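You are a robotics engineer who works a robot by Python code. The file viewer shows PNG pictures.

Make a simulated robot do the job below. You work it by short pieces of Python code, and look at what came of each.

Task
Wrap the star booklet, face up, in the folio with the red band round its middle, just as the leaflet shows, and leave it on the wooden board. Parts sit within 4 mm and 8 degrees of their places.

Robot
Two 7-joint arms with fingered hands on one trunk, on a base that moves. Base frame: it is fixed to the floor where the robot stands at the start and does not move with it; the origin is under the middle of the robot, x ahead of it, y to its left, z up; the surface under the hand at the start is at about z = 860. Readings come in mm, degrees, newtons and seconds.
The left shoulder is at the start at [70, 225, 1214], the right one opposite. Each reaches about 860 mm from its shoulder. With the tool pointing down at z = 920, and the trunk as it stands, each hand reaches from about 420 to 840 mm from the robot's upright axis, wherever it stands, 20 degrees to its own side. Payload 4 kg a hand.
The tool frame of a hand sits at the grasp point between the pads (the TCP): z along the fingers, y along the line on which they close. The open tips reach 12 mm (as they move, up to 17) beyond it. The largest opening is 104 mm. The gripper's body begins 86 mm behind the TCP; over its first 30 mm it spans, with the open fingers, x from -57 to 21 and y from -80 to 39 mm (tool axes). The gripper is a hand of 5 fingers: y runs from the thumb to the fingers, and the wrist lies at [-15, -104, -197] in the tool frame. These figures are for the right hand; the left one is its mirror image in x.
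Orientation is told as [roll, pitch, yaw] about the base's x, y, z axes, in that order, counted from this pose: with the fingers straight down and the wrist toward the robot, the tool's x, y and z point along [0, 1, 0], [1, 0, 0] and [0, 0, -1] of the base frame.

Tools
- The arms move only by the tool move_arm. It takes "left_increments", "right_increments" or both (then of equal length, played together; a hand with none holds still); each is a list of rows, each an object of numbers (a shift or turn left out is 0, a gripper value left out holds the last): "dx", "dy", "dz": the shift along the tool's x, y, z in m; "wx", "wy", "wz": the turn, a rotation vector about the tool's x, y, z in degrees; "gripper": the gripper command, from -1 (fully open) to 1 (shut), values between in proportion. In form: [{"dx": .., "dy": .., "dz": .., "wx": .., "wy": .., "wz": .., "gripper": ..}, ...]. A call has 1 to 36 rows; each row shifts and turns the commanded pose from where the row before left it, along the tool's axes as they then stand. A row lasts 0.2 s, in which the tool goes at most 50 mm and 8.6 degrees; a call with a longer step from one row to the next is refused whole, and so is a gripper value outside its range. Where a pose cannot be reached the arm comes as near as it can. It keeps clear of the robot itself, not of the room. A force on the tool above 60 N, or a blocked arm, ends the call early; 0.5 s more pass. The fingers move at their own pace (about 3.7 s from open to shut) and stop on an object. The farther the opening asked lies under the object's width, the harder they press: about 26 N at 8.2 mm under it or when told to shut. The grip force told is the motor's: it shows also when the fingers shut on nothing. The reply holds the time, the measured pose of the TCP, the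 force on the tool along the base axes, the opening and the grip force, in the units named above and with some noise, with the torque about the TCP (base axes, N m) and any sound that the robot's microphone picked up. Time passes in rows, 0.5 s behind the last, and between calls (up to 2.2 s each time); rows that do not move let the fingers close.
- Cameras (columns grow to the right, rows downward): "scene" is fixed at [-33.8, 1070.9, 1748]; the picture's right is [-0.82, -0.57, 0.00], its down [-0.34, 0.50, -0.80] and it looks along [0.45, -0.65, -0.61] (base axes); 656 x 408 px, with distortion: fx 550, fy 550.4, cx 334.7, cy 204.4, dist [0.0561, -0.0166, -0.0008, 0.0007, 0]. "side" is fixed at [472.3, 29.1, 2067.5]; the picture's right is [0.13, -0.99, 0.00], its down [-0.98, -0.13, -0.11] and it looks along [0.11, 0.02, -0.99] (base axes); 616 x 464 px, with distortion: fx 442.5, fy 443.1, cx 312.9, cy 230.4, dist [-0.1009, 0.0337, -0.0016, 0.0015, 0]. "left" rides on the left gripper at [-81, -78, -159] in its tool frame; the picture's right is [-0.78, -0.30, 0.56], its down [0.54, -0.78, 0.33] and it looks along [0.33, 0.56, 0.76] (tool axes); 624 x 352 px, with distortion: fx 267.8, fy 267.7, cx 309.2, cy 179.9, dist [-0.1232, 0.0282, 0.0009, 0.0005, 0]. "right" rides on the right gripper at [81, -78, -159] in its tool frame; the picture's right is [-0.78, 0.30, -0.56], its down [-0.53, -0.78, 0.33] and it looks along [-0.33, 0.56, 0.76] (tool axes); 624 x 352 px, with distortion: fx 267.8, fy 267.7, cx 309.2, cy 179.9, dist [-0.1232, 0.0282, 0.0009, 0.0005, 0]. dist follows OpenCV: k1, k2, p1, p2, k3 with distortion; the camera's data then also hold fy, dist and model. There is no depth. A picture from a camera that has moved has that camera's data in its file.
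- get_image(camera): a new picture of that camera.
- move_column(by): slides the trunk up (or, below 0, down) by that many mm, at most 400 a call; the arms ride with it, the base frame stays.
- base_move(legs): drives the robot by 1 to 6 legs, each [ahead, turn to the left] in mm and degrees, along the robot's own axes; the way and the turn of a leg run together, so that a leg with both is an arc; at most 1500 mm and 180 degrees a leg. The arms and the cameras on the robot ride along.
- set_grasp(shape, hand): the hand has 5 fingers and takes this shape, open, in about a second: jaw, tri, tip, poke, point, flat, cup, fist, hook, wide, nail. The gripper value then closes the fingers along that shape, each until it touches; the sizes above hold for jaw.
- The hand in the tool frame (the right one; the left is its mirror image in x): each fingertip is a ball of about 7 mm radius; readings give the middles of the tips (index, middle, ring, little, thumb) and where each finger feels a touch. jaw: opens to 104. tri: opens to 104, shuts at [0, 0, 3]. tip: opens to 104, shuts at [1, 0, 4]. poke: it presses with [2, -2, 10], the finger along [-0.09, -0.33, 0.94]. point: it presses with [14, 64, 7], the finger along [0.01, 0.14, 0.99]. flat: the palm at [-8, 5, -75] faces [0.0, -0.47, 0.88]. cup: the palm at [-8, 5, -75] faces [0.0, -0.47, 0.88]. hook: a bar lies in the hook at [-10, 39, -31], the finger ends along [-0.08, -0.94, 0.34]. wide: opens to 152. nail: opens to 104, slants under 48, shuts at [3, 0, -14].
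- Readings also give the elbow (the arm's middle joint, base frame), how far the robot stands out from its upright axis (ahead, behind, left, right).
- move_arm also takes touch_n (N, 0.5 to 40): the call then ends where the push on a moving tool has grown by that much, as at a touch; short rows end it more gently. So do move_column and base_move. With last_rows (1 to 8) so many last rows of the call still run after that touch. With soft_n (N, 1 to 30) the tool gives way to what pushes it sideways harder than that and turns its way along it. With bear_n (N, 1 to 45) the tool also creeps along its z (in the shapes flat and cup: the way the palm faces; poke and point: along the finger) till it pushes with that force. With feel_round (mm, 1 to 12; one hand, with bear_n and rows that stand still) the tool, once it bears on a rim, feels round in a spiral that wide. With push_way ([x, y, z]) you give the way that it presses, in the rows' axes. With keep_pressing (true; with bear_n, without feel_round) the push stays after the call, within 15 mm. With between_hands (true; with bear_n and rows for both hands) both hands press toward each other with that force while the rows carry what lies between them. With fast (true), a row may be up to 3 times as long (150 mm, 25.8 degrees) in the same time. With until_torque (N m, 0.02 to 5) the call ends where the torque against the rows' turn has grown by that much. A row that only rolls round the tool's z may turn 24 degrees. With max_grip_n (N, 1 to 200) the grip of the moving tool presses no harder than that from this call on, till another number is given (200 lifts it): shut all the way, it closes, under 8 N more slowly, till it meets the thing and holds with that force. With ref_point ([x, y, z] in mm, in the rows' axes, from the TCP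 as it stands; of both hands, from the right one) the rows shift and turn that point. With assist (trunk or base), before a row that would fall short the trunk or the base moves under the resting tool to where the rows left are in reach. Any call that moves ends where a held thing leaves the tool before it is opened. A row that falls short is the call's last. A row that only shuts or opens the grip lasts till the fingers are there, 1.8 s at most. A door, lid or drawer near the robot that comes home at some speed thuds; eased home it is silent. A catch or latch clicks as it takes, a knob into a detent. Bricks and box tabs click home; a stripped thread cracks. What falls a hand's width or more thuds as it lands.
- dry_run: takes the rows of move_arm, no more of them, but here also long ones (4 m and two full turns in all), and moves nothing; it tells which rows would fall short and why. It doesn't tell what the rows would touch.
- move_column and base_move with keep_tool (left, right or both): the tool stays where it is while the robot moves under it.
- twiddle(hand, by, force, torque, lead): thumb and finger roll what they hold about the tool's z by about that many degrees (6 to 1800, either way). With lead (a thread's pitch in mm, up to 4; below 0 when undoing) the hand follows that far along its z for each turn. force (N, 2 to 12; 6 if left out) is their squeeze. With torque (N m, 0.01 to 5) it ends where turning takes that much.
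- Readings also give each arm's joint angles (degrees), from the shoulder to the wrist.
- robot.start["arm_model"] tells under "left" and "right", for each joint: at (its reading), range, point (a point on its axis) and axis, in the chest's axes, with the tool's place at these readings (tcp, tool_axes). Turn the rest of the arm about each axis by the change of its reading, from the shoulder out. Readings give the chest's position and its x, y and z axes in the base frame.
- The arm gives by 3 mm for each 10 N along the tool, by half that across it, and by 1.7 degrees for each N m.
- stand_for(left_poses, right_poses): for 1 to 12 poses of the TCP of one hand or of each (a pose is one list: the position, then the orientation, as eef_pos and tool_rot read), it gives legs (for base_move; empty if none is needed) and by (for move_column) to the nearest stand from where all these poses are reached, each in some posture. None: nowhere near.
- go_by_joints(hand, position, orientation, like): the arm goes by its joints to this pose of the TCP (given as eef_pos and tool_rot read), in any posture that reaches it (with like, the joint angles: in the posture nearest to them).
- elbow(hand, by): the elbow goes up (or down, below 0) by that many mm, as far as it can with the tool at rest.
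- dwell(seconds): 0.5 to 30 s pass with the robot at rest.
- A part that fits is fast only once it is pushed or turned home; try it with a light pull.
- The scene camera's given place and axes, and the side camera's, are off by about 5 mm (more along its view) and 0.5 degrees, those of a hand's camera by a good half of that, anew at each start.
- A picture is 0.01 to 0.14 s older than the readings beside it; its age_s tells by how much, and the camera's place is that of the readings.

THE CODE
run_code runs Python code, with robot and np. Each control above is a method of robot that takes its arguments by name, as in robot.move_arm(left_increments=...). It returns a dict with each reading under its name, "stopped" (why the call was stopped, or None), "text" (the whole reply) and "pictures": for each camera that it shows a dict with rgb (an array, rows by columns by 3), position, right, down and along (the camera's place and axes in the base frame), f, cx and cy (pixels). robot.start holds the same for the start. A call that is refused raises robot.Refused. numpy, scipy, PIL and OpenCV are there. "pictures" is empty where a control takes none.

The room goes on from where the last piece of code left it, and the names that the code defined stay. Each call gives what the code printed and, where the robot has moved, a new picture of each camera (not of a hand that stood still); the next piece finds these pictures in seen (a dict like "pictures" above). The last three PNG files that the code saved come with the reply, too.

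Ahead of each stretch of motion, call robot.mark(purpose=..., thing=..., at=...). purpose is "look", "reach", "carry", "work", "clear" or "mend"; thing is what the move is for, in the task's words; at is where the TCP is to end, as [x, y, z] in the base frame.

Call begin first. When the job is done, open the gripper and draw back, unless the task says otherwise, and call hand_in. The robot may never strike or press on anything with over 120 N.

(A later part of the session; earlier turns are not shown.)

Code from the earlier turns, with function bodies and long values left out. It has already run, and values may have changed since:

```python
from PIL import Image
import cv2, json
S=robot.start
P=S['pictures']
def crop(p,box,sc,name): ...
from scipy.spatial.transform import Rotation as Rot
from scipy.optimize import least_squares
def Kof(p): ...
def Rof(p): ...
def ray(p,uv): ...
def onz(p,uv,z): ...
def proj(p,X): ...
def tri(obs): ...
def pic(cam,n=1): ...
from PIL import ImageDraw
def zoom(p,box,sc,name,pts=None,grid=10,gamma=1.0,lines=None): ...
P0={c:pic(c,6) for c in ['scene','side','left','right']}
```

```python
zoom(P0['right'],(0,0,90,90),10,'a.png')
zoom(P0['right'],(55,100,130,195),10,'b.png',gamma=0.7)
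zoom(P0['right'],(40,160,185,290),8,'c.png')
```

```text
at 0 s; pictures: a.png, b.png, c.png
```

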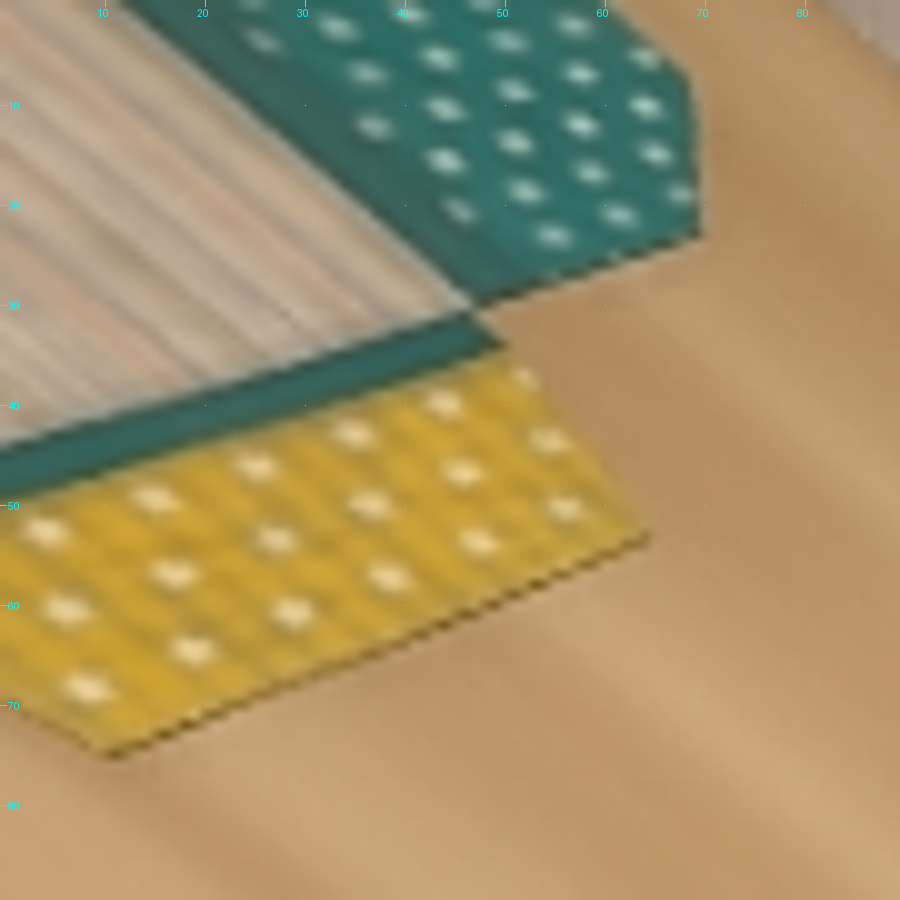

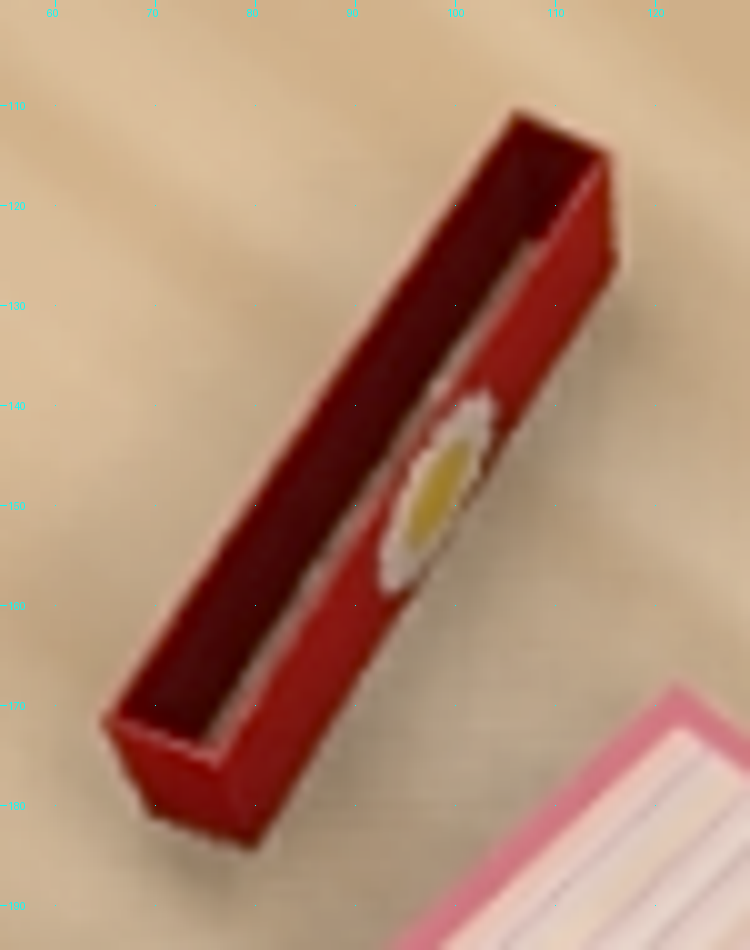

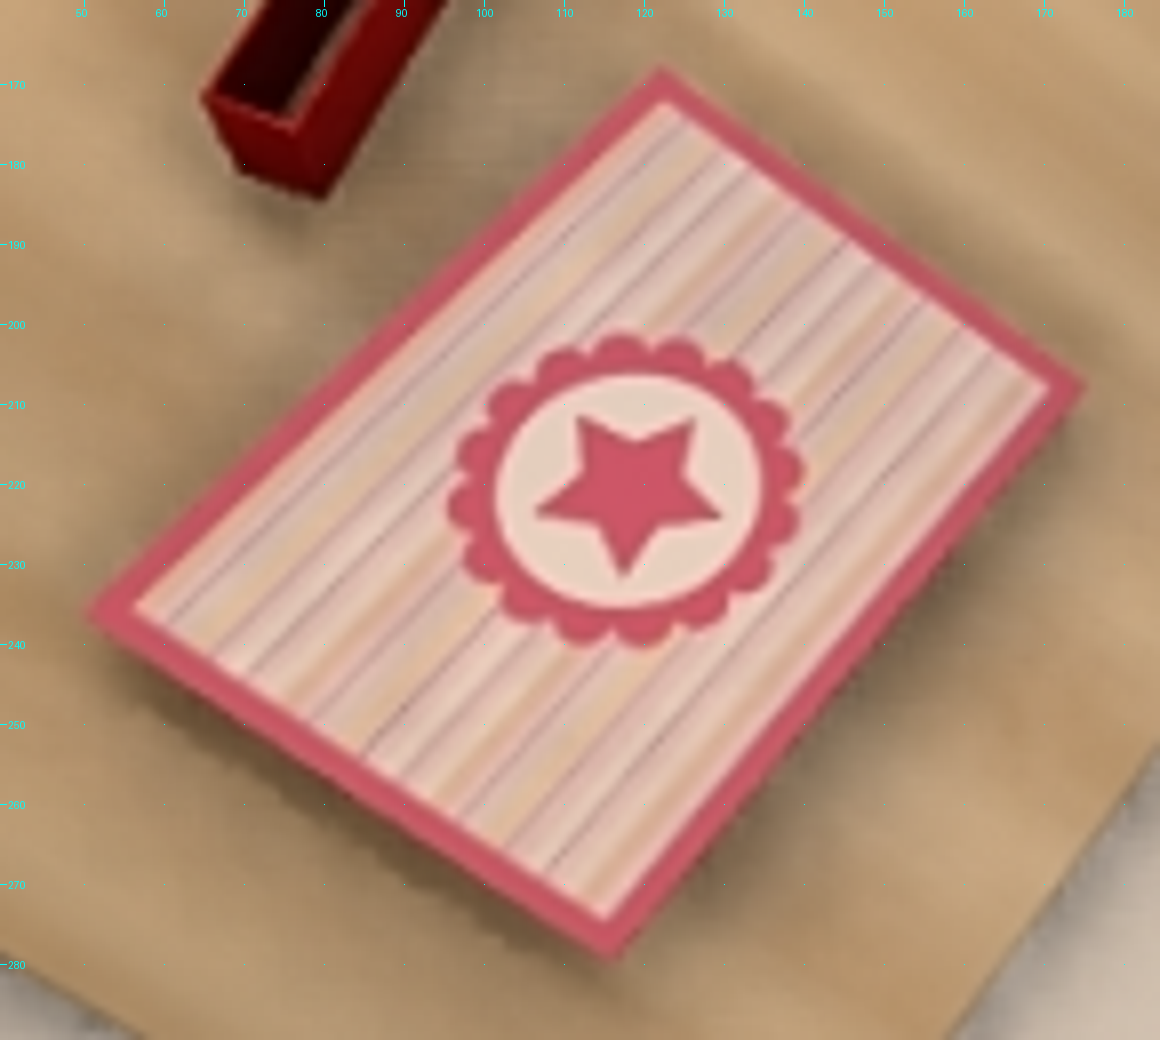

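```python
OBS={
'side':dict(bFL=(159.1,136.5),bFR=(205.0,150.7),bNR=(191.8,187.3),bNL=(146.0,172.1),f1=(164.3,122.9),f2=(177.0,118.5),f3=(202.9,126.3),f4=(209.9,136.5),n1=(140.5,186.2),n2=(147.7,197.3),n3=(174.3,206.2),n4=(187.0,201.2),rF=(220.8,159.2),rN=(210.8,189.2),lF=(141.8,134.8),lN=(130.5,163.5),
 kFL=(289.0,216.1),kFR=(323.3,224.8),kNR=(311.0,270.0),kNL=(276.7,261.1),star=(299.8,242.7),oFL=(287.8,213.9),oFR=(325.3,223.5),oNL=(274.4,262.5),
 tFL=(263.6,186.7),tFR=(269.3,186.5),tNL=(265.2,231.3),tNR=(271.1,231.1)),
'scene':dict(bFL=(172.8,262.3),bFR=(223.2,234.4),bNR=(250.5,255.8),bNL=(199.0,286.5),f1=(163.2,253.8),f2=(169.5,243.0),f3=(198.0,227.7),f4=(213.0,226.5),n1=(210.0,296.5),n2=(227.7,294.9),n3=(257.5,276.3),n4=(261.7,264.3),rF=(241.7,226.7),rN=(264.5,243.0),lF=(155.0,275.7),lN=(176.3,296.3),
 kFL=(335.5,197.3),kFR=(359,181.7),kNL=(372.7,216.7),star=(365.5,198.6),
 tFL=(297.6,196.9),tFR=(300,194.2),tNR=(341.3,204.7),tNL=(338.8,207.7),uFL=(297.8,209.1),uNL=(338.5,220.8)),
'left':dict(bFR=(326.6,122.9),bNR=(336.6,161.4),bNL=(285.3,187.0),f1=(279.1,138.5),f2=(287,125.1),f3=(312,109.9),f4=(323.5,110.9),n1=(287,202.3),n2=(300.1,207.1),n3=(330.5,193.9),n4=(340.1,179.3),rF=(346.8,116.4),rN=(356.6,147.0),
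 kFL=(470.7,88.0),kFR=(524.8,58.3),kNR=(578.7,111.5),kNL=(512.5,143.2),star=(519.7,98.2),
 tFL=(410.7,85.7),tFR=(416.3,80.0),tNR=(464,112.5),tNL=(457.8,117.8),uNL=(459.8,130),uNR=(466.5,124.8),uFL=(416.2,97.3)),
'right':dict(bFR=(47.0,30.3),f3=(68.3,7.0),f4=(69.9,23.0),rF=(64.7,53.2),rN=(10.5,75.2),
 kFL=(122.5,172.0),kFR=(170.75,207.9),kNR=(115.1,274.6),kNL=(56.0,235.25),star=(118.0,220.75),oFL=(122.1,167.5),oFR=(175.5,207.6),oNL=(50,235.7),
 tFL=(106.1,110.4),tFR=(115.6,114.8),tNR=(76.3,175.4),tNL=(64.6,171.4),uFR=(116.4,125.9),uNR=(80.1,184.7),uNL=(69.3,181.0))}
def adj(p,c):
    q=dict(p); R=Rof(p); R2=Rot.from_rotvec(np.radians(c[3:6])).as_matrix()@R
    q['position']=np.array(p['position'])+R.T@c[:3]; q['right'],q['down'],q['along']=R2; return q
cams=list(OBS); names=sorted({n for c in cams for n in OBS[c] if sum(n in OBS[k] for k in cams)>=2})
X0=np.array([tri([(P0[c],OBS[c][n]) for c in cams if n in OBS[c]])[0] for n in names])
def res(x):
    C=x[:24].reshape(4,6);X=x[24:].reshape(-1,3);r=[]
    for i,c in enumerate(cams):
        q=adj(P0[c],C[i]); idx=[j for j,n in enumerate(names) if n in OBS[c]]
        r+=list(((proj(q,X[idx])-np.array([OBS[c][names[j]] for j in idx]))/0.35).ravel())
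        s=1 if c in('side','scene') else .55
        r+=list(C[i]/(s*np.array([3.5,3.5,6,.35,.35,.35])))
    return np.array(r)
sol=least_squares(res,np.r_[np.zeros(24),X0.ravel()],loss='soft_l1')
CAL=dict(zip(cams,sol.x[:24].reshape(4,6)));PT=dict(zip(names,sol.x[24:].reshape(-1,3)))
print({k:np.round(v,2).tolist() for k,v in CAL.items()},np.sqrt(np.mean(sol.fun**2)))
for n in names: print(n,PT[n])
D=lambda a,b:round(float(np.linalg.norm(PT[a]-PT[b])),1)
print('base',D('bFL','bFR'),D('bNL','bNR'),D('bFL','bNL'),D('bFR','bNR'))
print('book',D('oFL','oFR'),D('oFL','oNL'),D('kFL','kFR'),D('kFL','kNL'))
print('band',D('tFL','tNL'),D('tFR','tNR'),D('tFL','tFR'),D('tNL','tNR'),D('tNL','uNL'))
```

```text
{'side': [0.24, -1.14, 1.86, 0.03, 0.09, 0.12], 'scene': [0.06, 0.09, -1.46, 0.03, 0.46, 0.25], 'left': [0.95, 0.18, 0.7, -0.03, -0.02, -0.02], 'right': [0.12, -0.5, -2.9, 0.04, -0.06, -0.15]} 0.6012652054659378
bFL [818.5 520.5 862.4]
bFR [793.9 380.8 863. ]
bNL [711.3 540.1 861.7]
bNR [685.6 400.2 862.6]
f1 [859.7 513.5 861.8]
f2 [877.5 478.7 862.3]
f3 [863.  399.2 863.7]
f4 [836.  373.9 862. ]
kFL [637.9 117.7 883.4]
kFR [626.1  23.6 884.6]
kNL [513.4 133.  884.7]
kNR [501.7  39.2 885.6]
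lF [818.  572.8 861.4]
lN [730.1 589.  862.1]
n1 [669.7 547.6 862.5]
n2 [641.8 521.2 860.6]
n3 [626.6 441.6 861.9]
n4 [643.5 408.4 863.7]
oFL [642.9 121.8 886.4]
oFR [631.4  17.8 881. ]
oNL [509.9 139.4 880.9]
rF [775.1 332.6 862.2]
rN [686.9 347.  863.5]
star [569.2  78.3 885.3]
tFL [704.2 194.7 903.3]
tFR [707.6 180.  902.2]
tNL [588.9 173.2 906.4]
tNR [592.5 159.  904. ]
uFL [706.2 193.4 861.5]
uNL [589.6 174.  864.3]
uNR [592.9 159.3 862.2]
base 141.8 142.3 108.9 110.1
book 104.8 134.3 94.8 125.4
band 117.4 117.1 15.1 14.9 42.1
at 0 s; pictures: none, as the robot has not moved
```

```python
Q0={c:adj(P0[c],CAL[c]) for c in cams}
zoom(Q0['scene'],(105,230,285,390),7,'a.png')
zoom(Q0['side'],(80,70,616,410),2.5,'b.png',grid=20)
zoom(Q0['right'],(100,130,380,352),4,'c.png',grid=20)
```

```text
at 0 s; pictures: a.png, b.png, c.png
```

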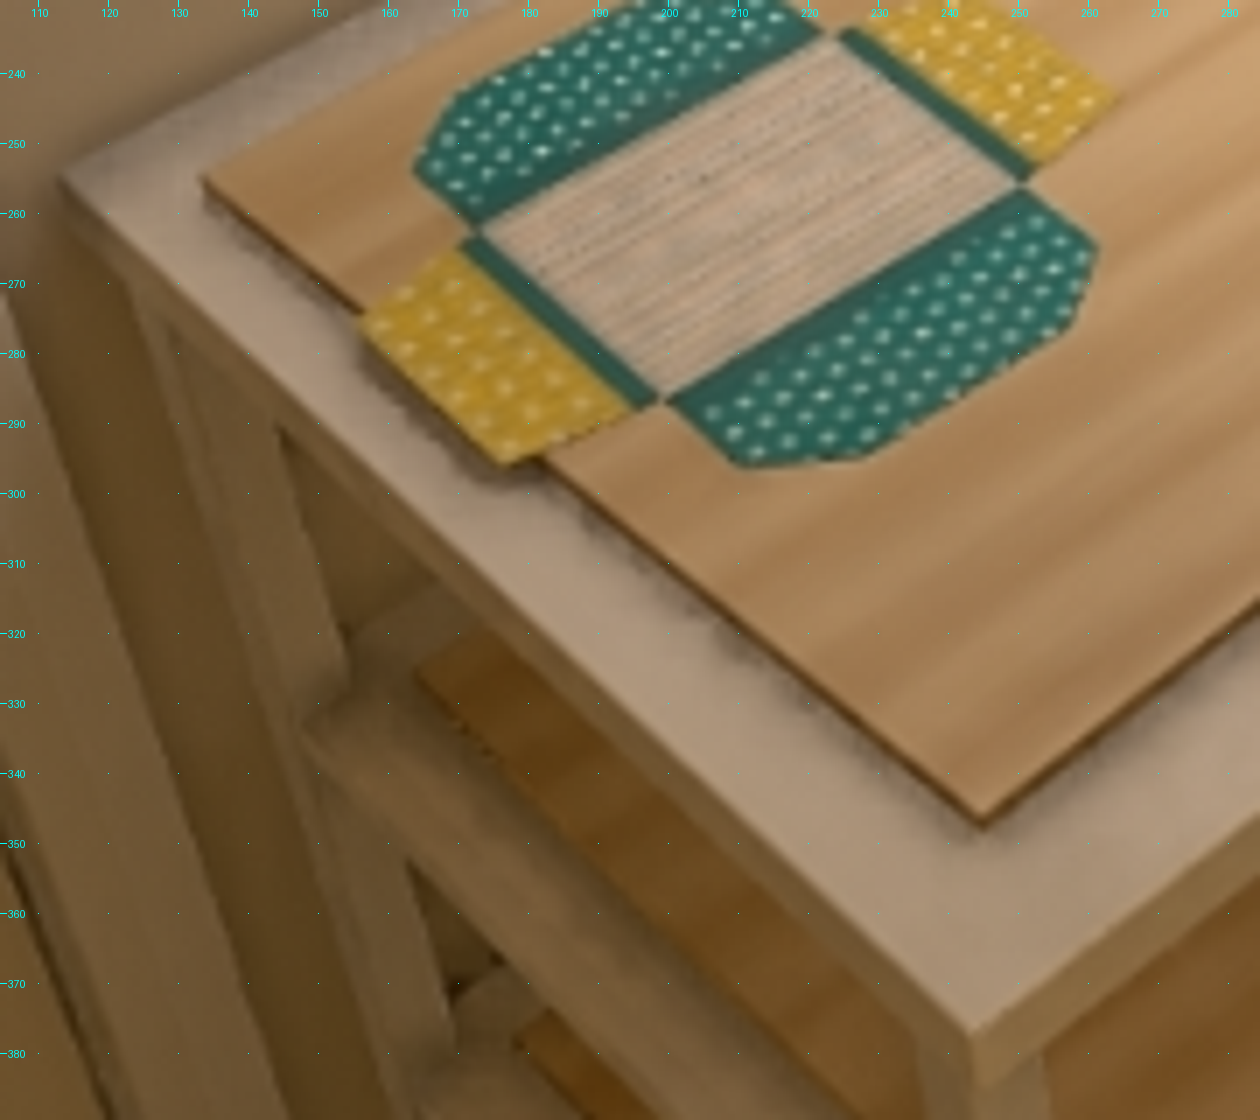

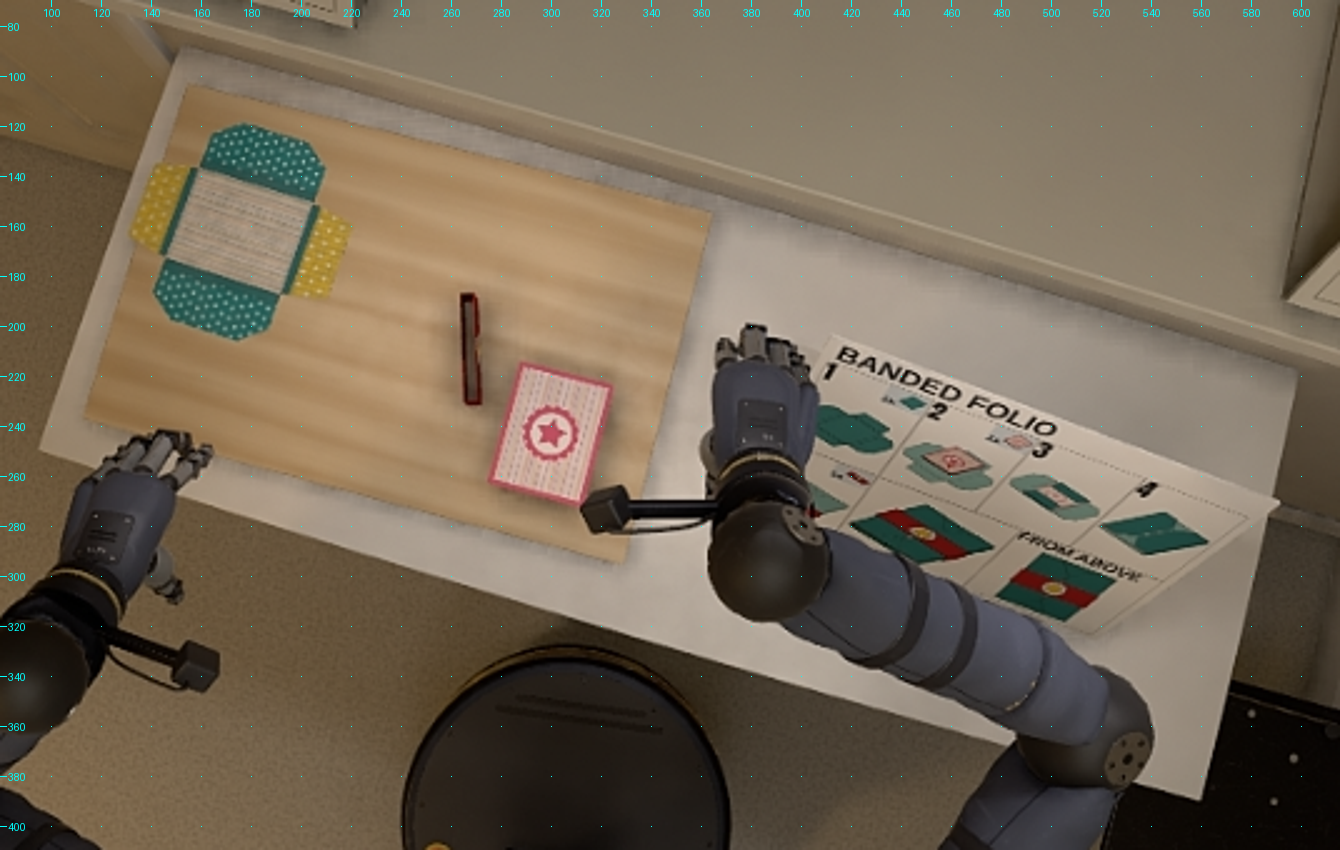

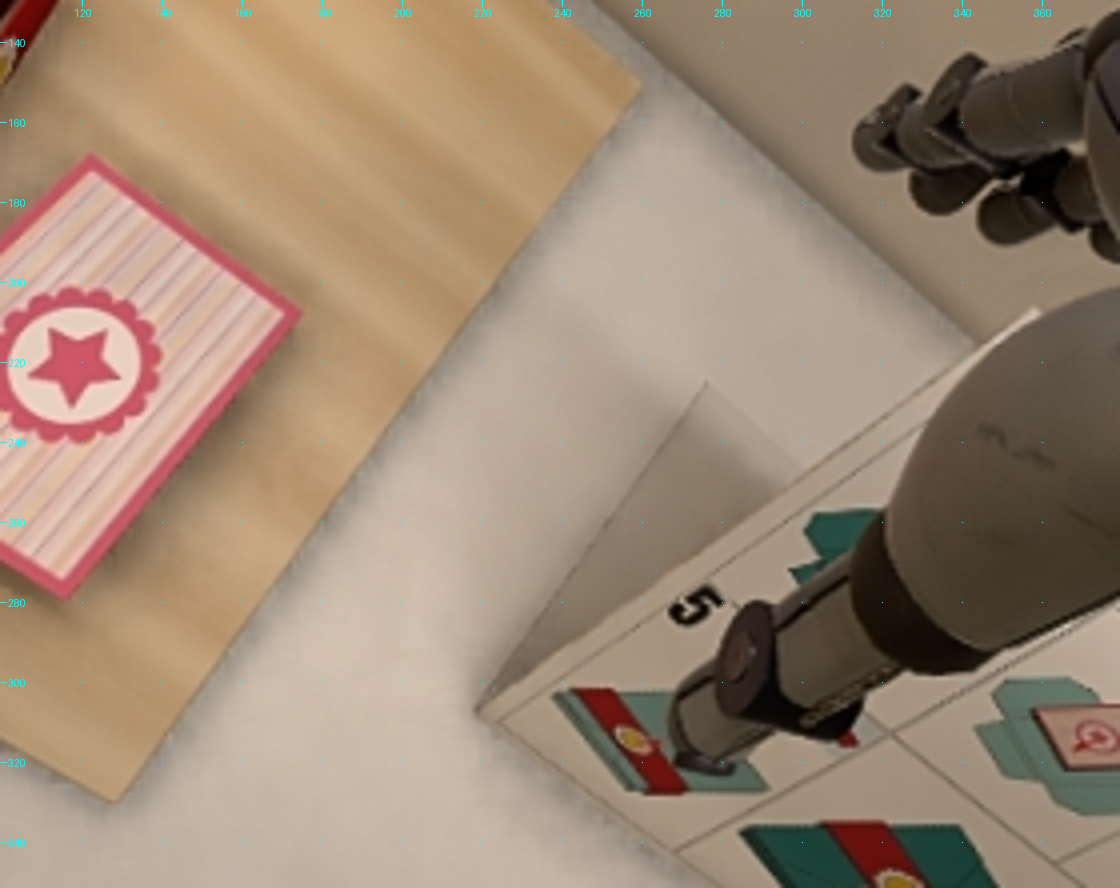

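```python
sd,sc_,rt,lf=Q0['side'],Q0['scene'],Q0['right'],Q0['left']
print('board FL',tri([(sd,(154.7,103.3)),(sc_,(133.2,254.8))]))
print('board NL',tri([(sd,(113.2,236.4)),(sc_,(244.8,346.2))]))
print('board FR',tri([(sd,(364.3,154.6)),(rt,(260,150.7))]))
print('board NR',tri([(sd,(328.7,295)),(rt,(128,330.5))]))
print('table NL',tri([(sd,(95,249)),(sc_,(243.6,377.2))]))
print('table FL',tri([(sd,(152,87.8)),(sc_,(112.8,254.8))]))
print('table NR',onz(sd,(560,389.5),856),'FR',onz(sd,(598.5,217.5),856))
print('leaf TL',tri([(sd,(412.5,203.5)),(sc_,(385.3,73))]),'TR',tri([(sd,(591,270.5)),(sc_,(480.3,34.3))]),'BL',onz(rt,(218,307),856))
for c,uv in [('oFL',(122.1,167.5)),('oFR',(175.5,207.6)),('oNR',(115.7,279.7)),('oNL',(50,235.7))]: print(c,onz(rt,uv,884.7))
for uv in [(47,30.3),(49.8,33.6),(0,44.1),(0,49.2),(64.7,53.2),(10.5,75.2),(51.5,28.7),(69.9,23)]: print(uv,onz(rt,uv,862.3))
zoom(rt,(300,120,410,205),11,'a.png',gamma=.6)
zoom(rt,(255,265,335,335),11,'b.png',gamma=.6)
```

```text
board FL (array([916.9, 554.2, 859.2]), [0.5, 0.5])
board NL (array([518.7, 601.4, 859.4]), [0.3, 0.3])
board FR (array([842.9, -65.7, 856.3]), [0.1, 0.1])
board NR (array([442.6, -16.1, 871.6]), [0.1, 0.1])
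table NL (array([476.4, 651.9, 851.1]), [0.5, 0.5])
table FL (array([967. , 576. , 849.3]), [0.6, 0.6])
table NR [ 265.3 -681.2  856. ] FR [ 755.9 -755.5  856. ]
leaf TL (array([ 668.4, -161.4, 1122.1]), [0.6, 0.6]) TR (array([ 573.9, -572.7, 1122.5]), [0.1, 0.1]) BL [ 521.4 -128.3  856. ]
oFL [643.4 122.2 884.7]
oFR [630.3  17.7 884.7]
oNR [496.   34.6 884.7]
oNL [509.9 138.5 884.7]
(47, 30.3) [794.4 381.3 862.3]
(49.8, 33.6) [791.8 374.2 862.3]
(0, 44.1) [723.9 394.  862.3]
(0, 49.2) [716.3 387.4 862.3]
(64.7, 53.2) [774.7 332.5 862.3]
(10.5, 75.2) [687.2 347.8 862.3]
(51.5, 28.7) [802.4 380.1 862.3]
(69.9, 23) [835.6 373.5 862.3]
at 0 s; pictures: a.png, b.png
```

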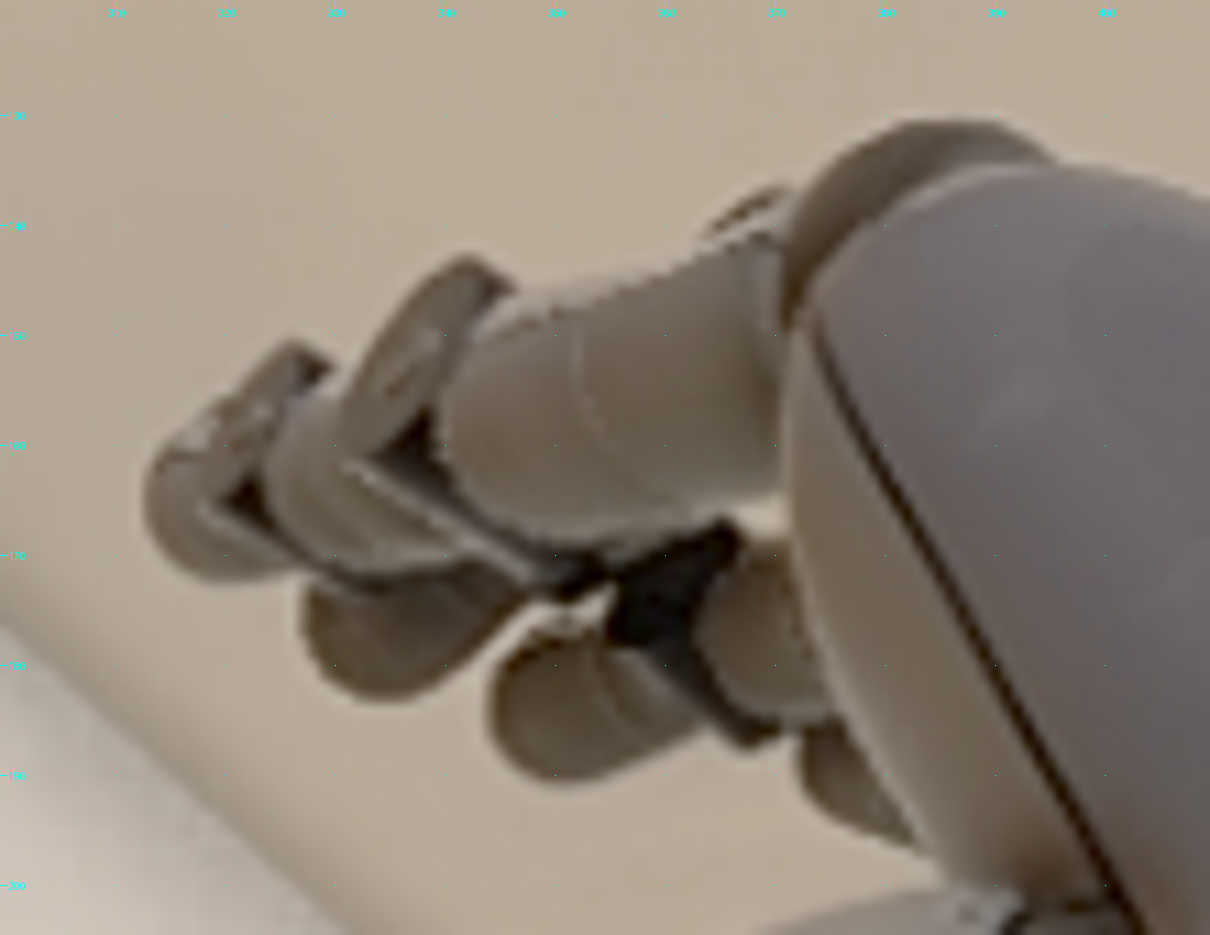

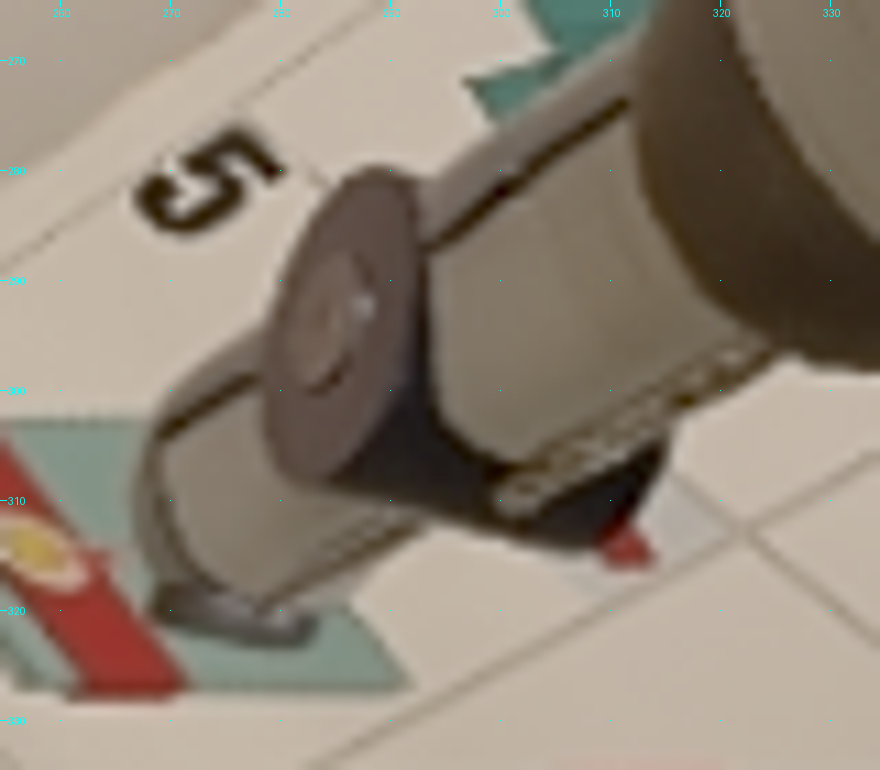

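```python
R0=np.array([[0,1,0],[1,0,0],[0,0,-1.]])  # columns = tool axes
def RM(rpy): return Rot.from_euler('xyz',rpy,degrees=True).as_matrix()@R0
def RPY(R): return Rot.from_matrix(R@R0.T).as_euler('xyz',degrees=True)
AM=S['arm_model']
def fk(h,q):
    m=AM[h];R=np.eye(3);t=np.zeros(3);pts=[]
    for i in range(7):
        a=np.array(m['axis'][i]);a=a/np.linalg.norm(a);p=np.array(m['point'][i])
        pts.append(R@p+t)
        Ri=Rot.from_rotvec(a*np.radians(q[i]-m['at'][i])).as_matrix()
        t=R@(p-Ri@p)+t;R=R@Ri
    return R@np.array(m['tcp'])+t,R@np.array(m['tool_axes']).T,np.array(pts)
def ik(h,pos,R,chest,head,q0=None,w=0.02):
    Rc=Rot.from_euler('z',head,degrees=True).as_matrix();pl=Rc.T@(np.array(pos)-chest);Rl=Rc.T@R
    rg=np.array(AM[h]['range']);q0=np.array(AM[h]['at'] if q0 is None else q0)
    def f(q):
        p,Rq,_=fk(h,q);return np.r_[p-pl,300*Rot.from_matrix(Rq@Rl.T).as_rotvec(),w*(q-q0)]
    s=least_squares(f,np.clip(q0,rg[:,0]+1,rg[:,1]-1),bounds=(rg[:,0],rg[:,1]))
    return s.x,np.linalg.norm(s.fun[:6]),fk(h,s.x)[2]@Rc.T+chest
U=np.array([np.cos(np.radians(-9)),np.sin(np.radians(-9)),0]);V=np.array([-U[1],U[0],0]);Z=np.array([0,0,1.])
chest=40*U+540*V+1214*Z;print(chest)
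for h,p,r in [('right',[570,78,885],[0,0,83]),('right',[570,78,885],[0,0,-7]),('right',[752,460,870],[0,0,-10]),('right',[752,460,870],[0,0,80]),('right',[735,370,860],[0,0,80]),('right',[845,445,860],[0,15,-10]),('right',[660,478,860],[0,-15,-10]),
 ('left',[770,555,860],[0,0,-100]),('left',[752,460,860],[0,0,-100]),('left',[845,445,860],[0,15,-10]),('left',[648,200,870],[0,0,10]),('left',[780,640,870],[0,0,-10])]:
    q,e,pts=ik(h,p,RM(r),chest,-9);print(h,p,r,q,round(e,1),'elbow',pts[3])
print('here');
for r in ([0,0,83],[0,0,-7]):
    q,e,pts=ik('right',[570,78,885],RM(r),np.array([0,0,1214.]),0);print(r,q,round(e,1),pts[3:])
r=robot.get_image(camera='side');print(r.keys());print(r['text'])
```

```text
[ 124.   527.1 1214. ]
right [570, 78, 885] [0, 0, 83] [  71.1   30.7 -147.     2.  -164.  -103.1 -124.2] 93.8 elbow [ 398.    94.8 1104.8]
right [570, 78, 885] [0, 0, -7] [  66.    77.6  -87.   110.3 -130.1   43.8 -132.2] 0.0 elbow [ 189.9  -33.3 1178.2]
right [752, 460, 870] [0, 0, -10] [  69.8    8.3  -86.4   73.2 -144.7   71.7 -106.4] 0.0 elbow [ 459.1  217.9 1101.7]
right [752, 460, 870] [0, 0, 80] [  95.5    0.6 -147.    52.2 -164.   -40.3  -98.9] 37.0 elbow [ 484.9  249.4 1229.1]
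right [735, 370, 860] [0, 0, 80] [  94.9   11.2 -147.    56.2 -164.   -42.6 -107.6] 43.5 elbow [ 471.3  190.  1225.4]
right [845, 445, 860] [0, 15, -10] [  76.1  -17.9  -77.2    7.2 -120.2   57.5 -149.1] 20.7 elbow [ 472.7  365.4 1144.4]
right [660, 478, 860] [0, -15, -10] [  71.2   12.4 -103.9   99.6 -164.    84.   -77.3] 0.0 elbow [ 453.3  194.5 1104.4]
left [770, 555, 860] [0, 0, -100] [ 56.   14.4 -34.6  47.8  72.  -86.1 -76.8] 0.0 elbow [ 512.5  765.3 1047.6]
left [752, 460, 860] [0, 0, -100] [ 57.4   5.4 -38.4  45.8  69.  -81.  -70.1] 0.0 elbow [ 513.8  711.9 1049.8]
left [845, 445, 860] [0, 15, -10] [ 74.7 -13.2 -48.    7.6  35.5 -59.4  20.8] 3.6 elbow [ 520.4  601.  1142.9]
left [648, 200, 870] [0, 0, 10] [ 69.3 -23.  -90.   49.9  32.8 -82.5  96.7] 40.7 elbow [ 478.5  549.4 1109.3]
left [780, 640, 870] [0, 0, -10] [ 41.   32.9 -41.3  90.5  28.9 -72.3  34.8] 0.0 elbow [ 449.7  873.6 1009.5]
here
[0, 0, 83] [ 101.9    5.9 -133.5   87.4  -90.    10.1 -172. ] 69.0 [[ 395.2 -244.6 1268.5]
 [ 440.3 -176.3 1208.9]
 [ 494.8  -25.3 1072.3]
 [ 509.7    6.9 1030.2]]
[0, 0, -7] [  70.4    3.1  -88.6   80.8 -146.4   84.8  -92.4] 0.0 [[ 381.4 -222.8 1103.7]
 [ 420.6 -130.2 1092.3]
 [ 464.5   75.7 1082.2]
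 [ 497.4   71.7 1038.3]]
dict_keys(['stopped', 'text', 'taken', 'pictures'])
taken
at 0 s; pictures: none, as the robot has not moved
```

```python
QN=[50,25,-35,75,55,-80,0]
tests=[('right',[570,78,885],[0,0,-7]),('right',[752,460,870],[0,0,80]),('right',[735,370,860],[0,0,80]),('right',[845,445,860],[0,15,-10]),('right',[845,445,860],[0,0,-10]),('right',[660,478,860],[0,-15,-10]),('right',[648,200,870],[0,0,10]),
 ('left',[770,555,860],[0,0,-100]),('left',[752,460,860],[0,0,-100]),('left',[845,445,860],[0,15,-10]),('left',[648,200,870],[0,0,10]),('left',[780,640,870],[0,0,-10])]
for u,v,z,hd in [(45,540,1150,-9),(45,480,1150,-9),(45,440,1150,-5)]:
    chest=u*U+v*V+z*Z;print('---',chest)
    for h,p,r in tests:
        q,e,pts=ik(h,p,RM(r),chest,hd,QN);print(h,p,r,q,round(e,1),'elbow',pts[3])
```

```text
--- [ 128.9  526.3 1150. ]
right [570, 78, 885] [0, 0, -7] [ 12.8  46.1   2.9 115.   43.9 -85.4  14.2] 0.0 elbow [194.2  46.5 932.1]
right [752, 460, 870] [0, 0, 80] [ 62.5   0.7 -40.   50.9  67.4 -83.2 -56.8] 0.0 elbow [ 460.   254.6 1011. ]
right [735, 370, 860] [0, 0, 80] [ 58.3  11.6 -37.3  58.8  71.2 -87.4 -60.6] 0.0 elbow [436.  194.5 992.6]
right [845, 445, 860] [0, 15, -10] [ 80.6 -19.1 -51.4   7.3  37.3 -65.5  28.5] 8.4 elbow [ 482.6  366.7 1112.5]
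right [845, 445, 860] [0, 0, -10] [ 65.   -7.  -50.5  46.1  17.7 -71.   43.3] 0.0 elbow [ 468.2  300.7 1024.2]
right [660, 478, 860] [0, -15, -10] [ 34.9   4.  -55.8 106.1 -12.3 -93.7  55. ] 0.0 elbow [357.3 255.3 885.6]
right [648, 200, 870] [0, 0, 10] [ 33.2  41.3 -26.2 106.9  45.1 -79.   13.9] 0.0 elbow [281.7  60.4 947.7]
left [770, 555, 860] [0, 0, -100] [ 58.5  16.9 -34.1  56.4  73.8 -91.8 -68.9] 0.0 elbow [523.7 777.9 997.8]
left [752, 460, 860] [0, 0, -100] [ 60.    7.8 -38.   54.7  70.4 -86.9 -62.2] 0.0 elbow [527.  723.7 999.5]
left [845, 445, 860] [0, 15, -10] [ 73.6  -6.2 -48.3  28.3  34.6 -74.1  26.7] 0.0 elbow [ 538.3  638.  1070.9]
left [648, 200, 870] [0, 0, 10] [ 77.8 -23.  -90.   53.6  41.1 -87.4  97. ] 34.6 elbow [ 495.7  546.7 1087.4]
left [780, 640, 870] [0, 0, -10] [ 41.9  29.7 -32.   95.8  28.4 -84.   29.8] 0.0 elbow [462.3 857.7 944.4]
--- [ 119.5  467.1 1150. ]
right [570, 78, 885] [0, 0, -7] [ 17.8  45.6  -8.4 119.9  39.4 -87.3  24.8] 0.0 elbow [205.6 -11.2 934.4]
right [752, 460, 870] [0, 0, 80] [ 65.7  -7.8 -40.5  41.2  64.7 -79.3 -57. ] 0.0 elbow [ 461.1  243.3 1030. ]
right [735, 370, 860] [0, 0, 80] [ 60.1   4.9 -39.5  54.8  68.7 -84.2 -57.8] 0.0 elbow [440.8 172.4 999.1]
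right [845, 445, 860] [0, 15, -10] [ 81.6 -23.  -74.5   7.6  57.6 -63.2  35.2] 28.6 elbow [ 466.4  332.6 1112.1]
right [845, 445, 860] [0, 0, -10] [ 71.6 -18.1 -54.8  27.5  20.3 -63.9  46.1] 0.0 elbow [ 464.5  304.  1063.9]
right [660, 478, 860] [0, -15, -10] [ 39.2  -3.7 -61.   96.8 -13.3 -94.3  60. ] 0.0 elbow [371.7 238.1 902.1]
right [648, 200, 870] [0, 0, 10] [ 36.3  34.3 -31.5 108.1  38.4 -82.7  19.8] 0.0 elbow [301.7  30.7 935.6]
left [770, 555, 860] [0, 0, -100] [ 58.4  21.8 -31.5  54.7  75.4 -94.7 -74.3] 0.0 elbow [ 511.2  746.7 1002. ]
left [752, 460, 860] [0, 0, -100] [ 58.6  14.  -35.7  57.3  72.7 -90.  -65.6] 0.0 elbow [515.  701.3 995.6]
left [845, 445, 860] [0, 15, -10] [ 69.8   2.7 -46.   39.3  34.9 -77.9  24.4] 0.0 elbow [ 534.7  630.  1048.9]
left [648, 200, 870] [0, 0, 10] [ 61.8 -23.  -65.3  56.2  10.3 -98.   81.1] 0.0 elbow [ 463.1  492.8 1017.3]
left [780, 640, 870] [0, 0, -10] [ 40.   36.  -27.9  94.6  34.  -80.4  24.6] 0.0 elbow [439.3 832.9 952.9]
--- [ 113.3  427.5 1150. ]
right [570, 78, 885] [0, 0, -7] [ 14.4  42.9  -5.6 124.9  34.9 -91.9  28.2] 0.0 elbow [222.9 -31.9 919.4]
right [752, 460, 870] [0, 0, 80] [ 65.5  -7.1 -40.7  41.9  63.7 -77.5 -53.4] 0.0 elbow [ 469.5  224.  1028.7]
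right [735, 370, 860] [0, 0, 80] [ 59.1   6.3 -39.9  57.7  67.8 -82.6 -53.3] 0.0 elbow [450.5 148.5 994.2]
right [845, 445, 860] [0, 15, -10] [ 80.5 -23.  -53.8   7.2  36.1 -64.6  37.4] 30.9 elbow [ 469.9  314.5 1112.4]
right [845, 445, 860] [0, 0, -10] [ 73.6 -19.3 -55.9  22.5  20.9 -63.   49. ] 0.0 elbow [ 469.4  295.7 1074.3]
right [660, 478, 860] [0, -15, -10] [ 41.1  -5.4 -61.8  93.1 -13.9 -96.1  63.6] 0.0 elbow [388.6 226.  910.1]
right [648, 200, 870] [0, 0, 10] [ 34.5  33.9 -31.  111.3  34.8 -85.3  24.6] 0.0 elbow [319.8   7.4 929.4]
left [770, 555, 860] [0, 0, -100] [ 62.9  17.9 -31.9  44.5  73.9 -96.1 -82. ] 0.0 elbow [ 499.5  711.4 1020.8]
left [752, 460, 860] [0, 0, -100] [ 61.3  11.3 -35.4  50.5  72.5 -91.6 -71.8] 0.0 elbow [ 499.6  672.9 1007.8]
left [845, 445, 860] [0, 15, -10] [ 72.3  -0.2 -46.5  32.2  37.  -74.5  18.7] 0.0 elbow [ 518.4  602.  1063. ]
left [648, 200, 870] [0, 0, 10] [ 56.4 -22.5 -60.5  62.1   3.2 -99.2  74.6] 0.0 elbow [443.  481.5 993.4]
left [780, 640, 870] [0, 0, -10] [ 43.5  34.7 -29.6  88.9  36.8 -77.5  19.2] 0.0 elbow [420.4 806.9 961.1]
at 0 s; pictures: none, as the robot has not moved
```

```python
def sim(legs):
    x=y=th=0
    for a,t in legs:
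        t=np.radians(t)
        for k in range(50):
            th+=t/100;x+=a/50*np.cos(th);y+=a/50*np.sin(th);th+=t/100
    return np.array([x,y,0]),np.degrees(th)
legs=[[30,80],[465,0],[20,-89]]
p,th=sim(legs);print(p,th,p@U,p@V)
robot.mark(purpose='reach',thing='star booklet and folio',at=[676,330,1190])
r=robot.base_move(legs=legs);print(r['text']);LAST=r
```

```text
[116.6 486.2   0. ] -8.999999999999845 39.11147753968078 498.4275218120422
time_s: 9.9
left_eef_pos: [615.2, 756.0, 1161.5]
left_tool_rot: [0.0, 0.1, -9.1]
left_ft_force: [0.6, 0.1, 0.2]
left_ft_torque: [-0.04, 0.01, -0.01]
left_grip_width: 103.5
left_grip_force: 0.0
left_shape: jaw
left_fingertips: [[-5.9, 58.2, 2.3], [11.5, 59.2, 4.1], [28.5, 59.4, -0.1], [42.7, 56.9, -19.4], [-0.4, -59.6, 2.4]]
left_joint angles: [46.6, 70.6, -6.8, 125.5, 76.0, -103.7, 36.7]
left_elbow: [383.0, 974.6, 1150.4]
right_eef_pos: [684.9, 314.2, 1189.6]
right_tool_rot: [0.1, -0.1, -9.3]
right_ft_force: [0.1, -0.1, 0.3]
right_ft_torque: [0.01, 0.0, 0.04]
right_grip_width: 104.1
right_grip_force: 0.1
right_shape: jaw
right_fingertips: [[6.3, 57.2, 3.3], [-10.6, 59.6, 4.2], [-27.1, 59.3, -0.3], [-43.3, 56.5, -18.9], [0.1, -58.3, 2.3]]
right_joint angles: [96.3, 25.2, -67.1, 96.8, -116.8, 100.9, -116.6]
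right_elbow: [446.9, 70.3, 1255.6]
trunk travel left (down, up): [-709.0, 231.0]
robot x, y, heading: [133.9, 472.5, -9.2]
stands out: [647.0, 270.0, 615.0, 422.0]
chest position: [133.9, 474.0, 1213.6]
chest axes: [[0.9871, -0.1603, -0.0002], [0.1603, 0.9871, -0.0006], [0.0003, 0.0006, 1.0]]
at 10 s; pictures: scene, right, left, side
```

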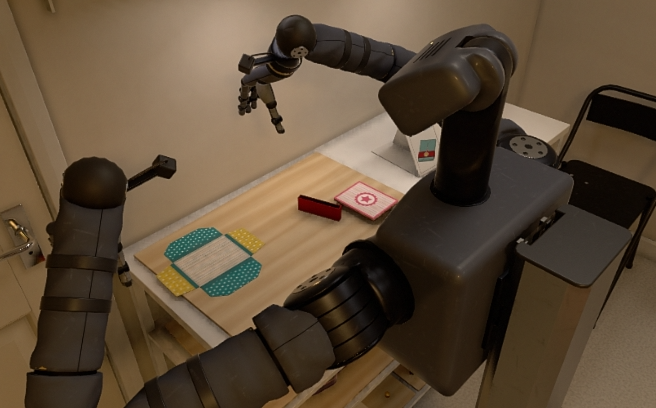

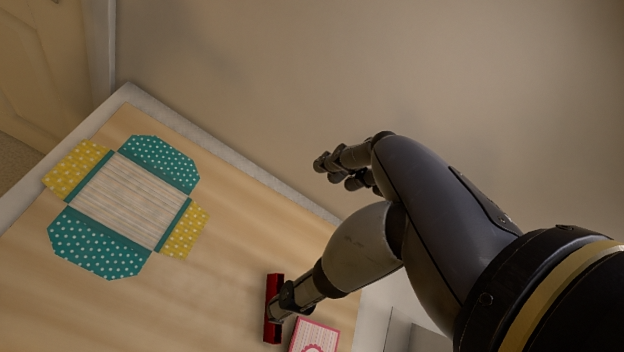

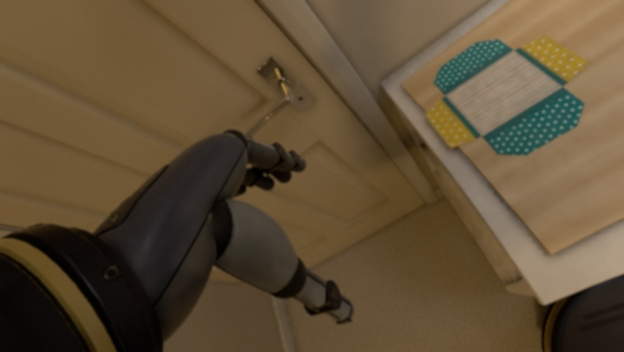

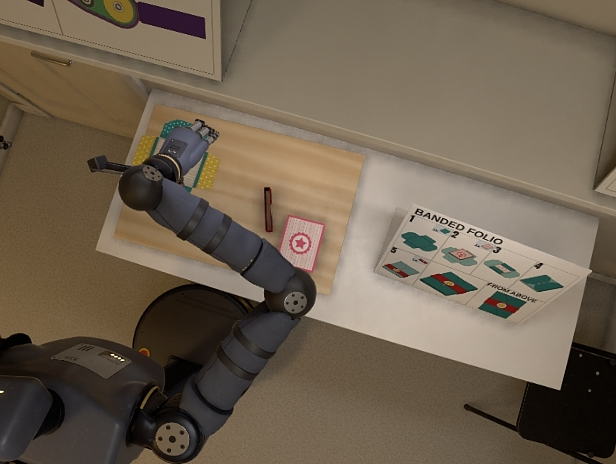

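```python
P1={c:pic(c,6) for c in ['scene','side','left','right']}
Q1={c:adj(P1[c],CAL[c]) for c in cams}
# rectify leaflet
src=np.float32([[412.5,203.5],[591,270.5],[517,322.5],[375,271]])
H=cv2.getPerspectiveTransform(src,np.float32([[0,0],[1260,0],[1260,890],[0,890]]))
Image.fromarray(cv2.warpPerspective(P1['side']['rgb'],H,(1260,890),flags=cv2.INTER_CUBIC)).save('a.png')
fol=['bFL','bFR','bNR','bNL','f1','f2','f3','f4','n1','n2','n3','n4','rF','rN','lF','lN']
zoom(Q1['right'],(35,120,220,290),7,'b.png',pts=[PT[n] for n in fol])
zoom(Q1['left'],(415,25,600,170),7,'c.png',pts=[PT[n] for n in fol])
```

```text
at 10 s; pictures: a.png, b.png, c.png
```

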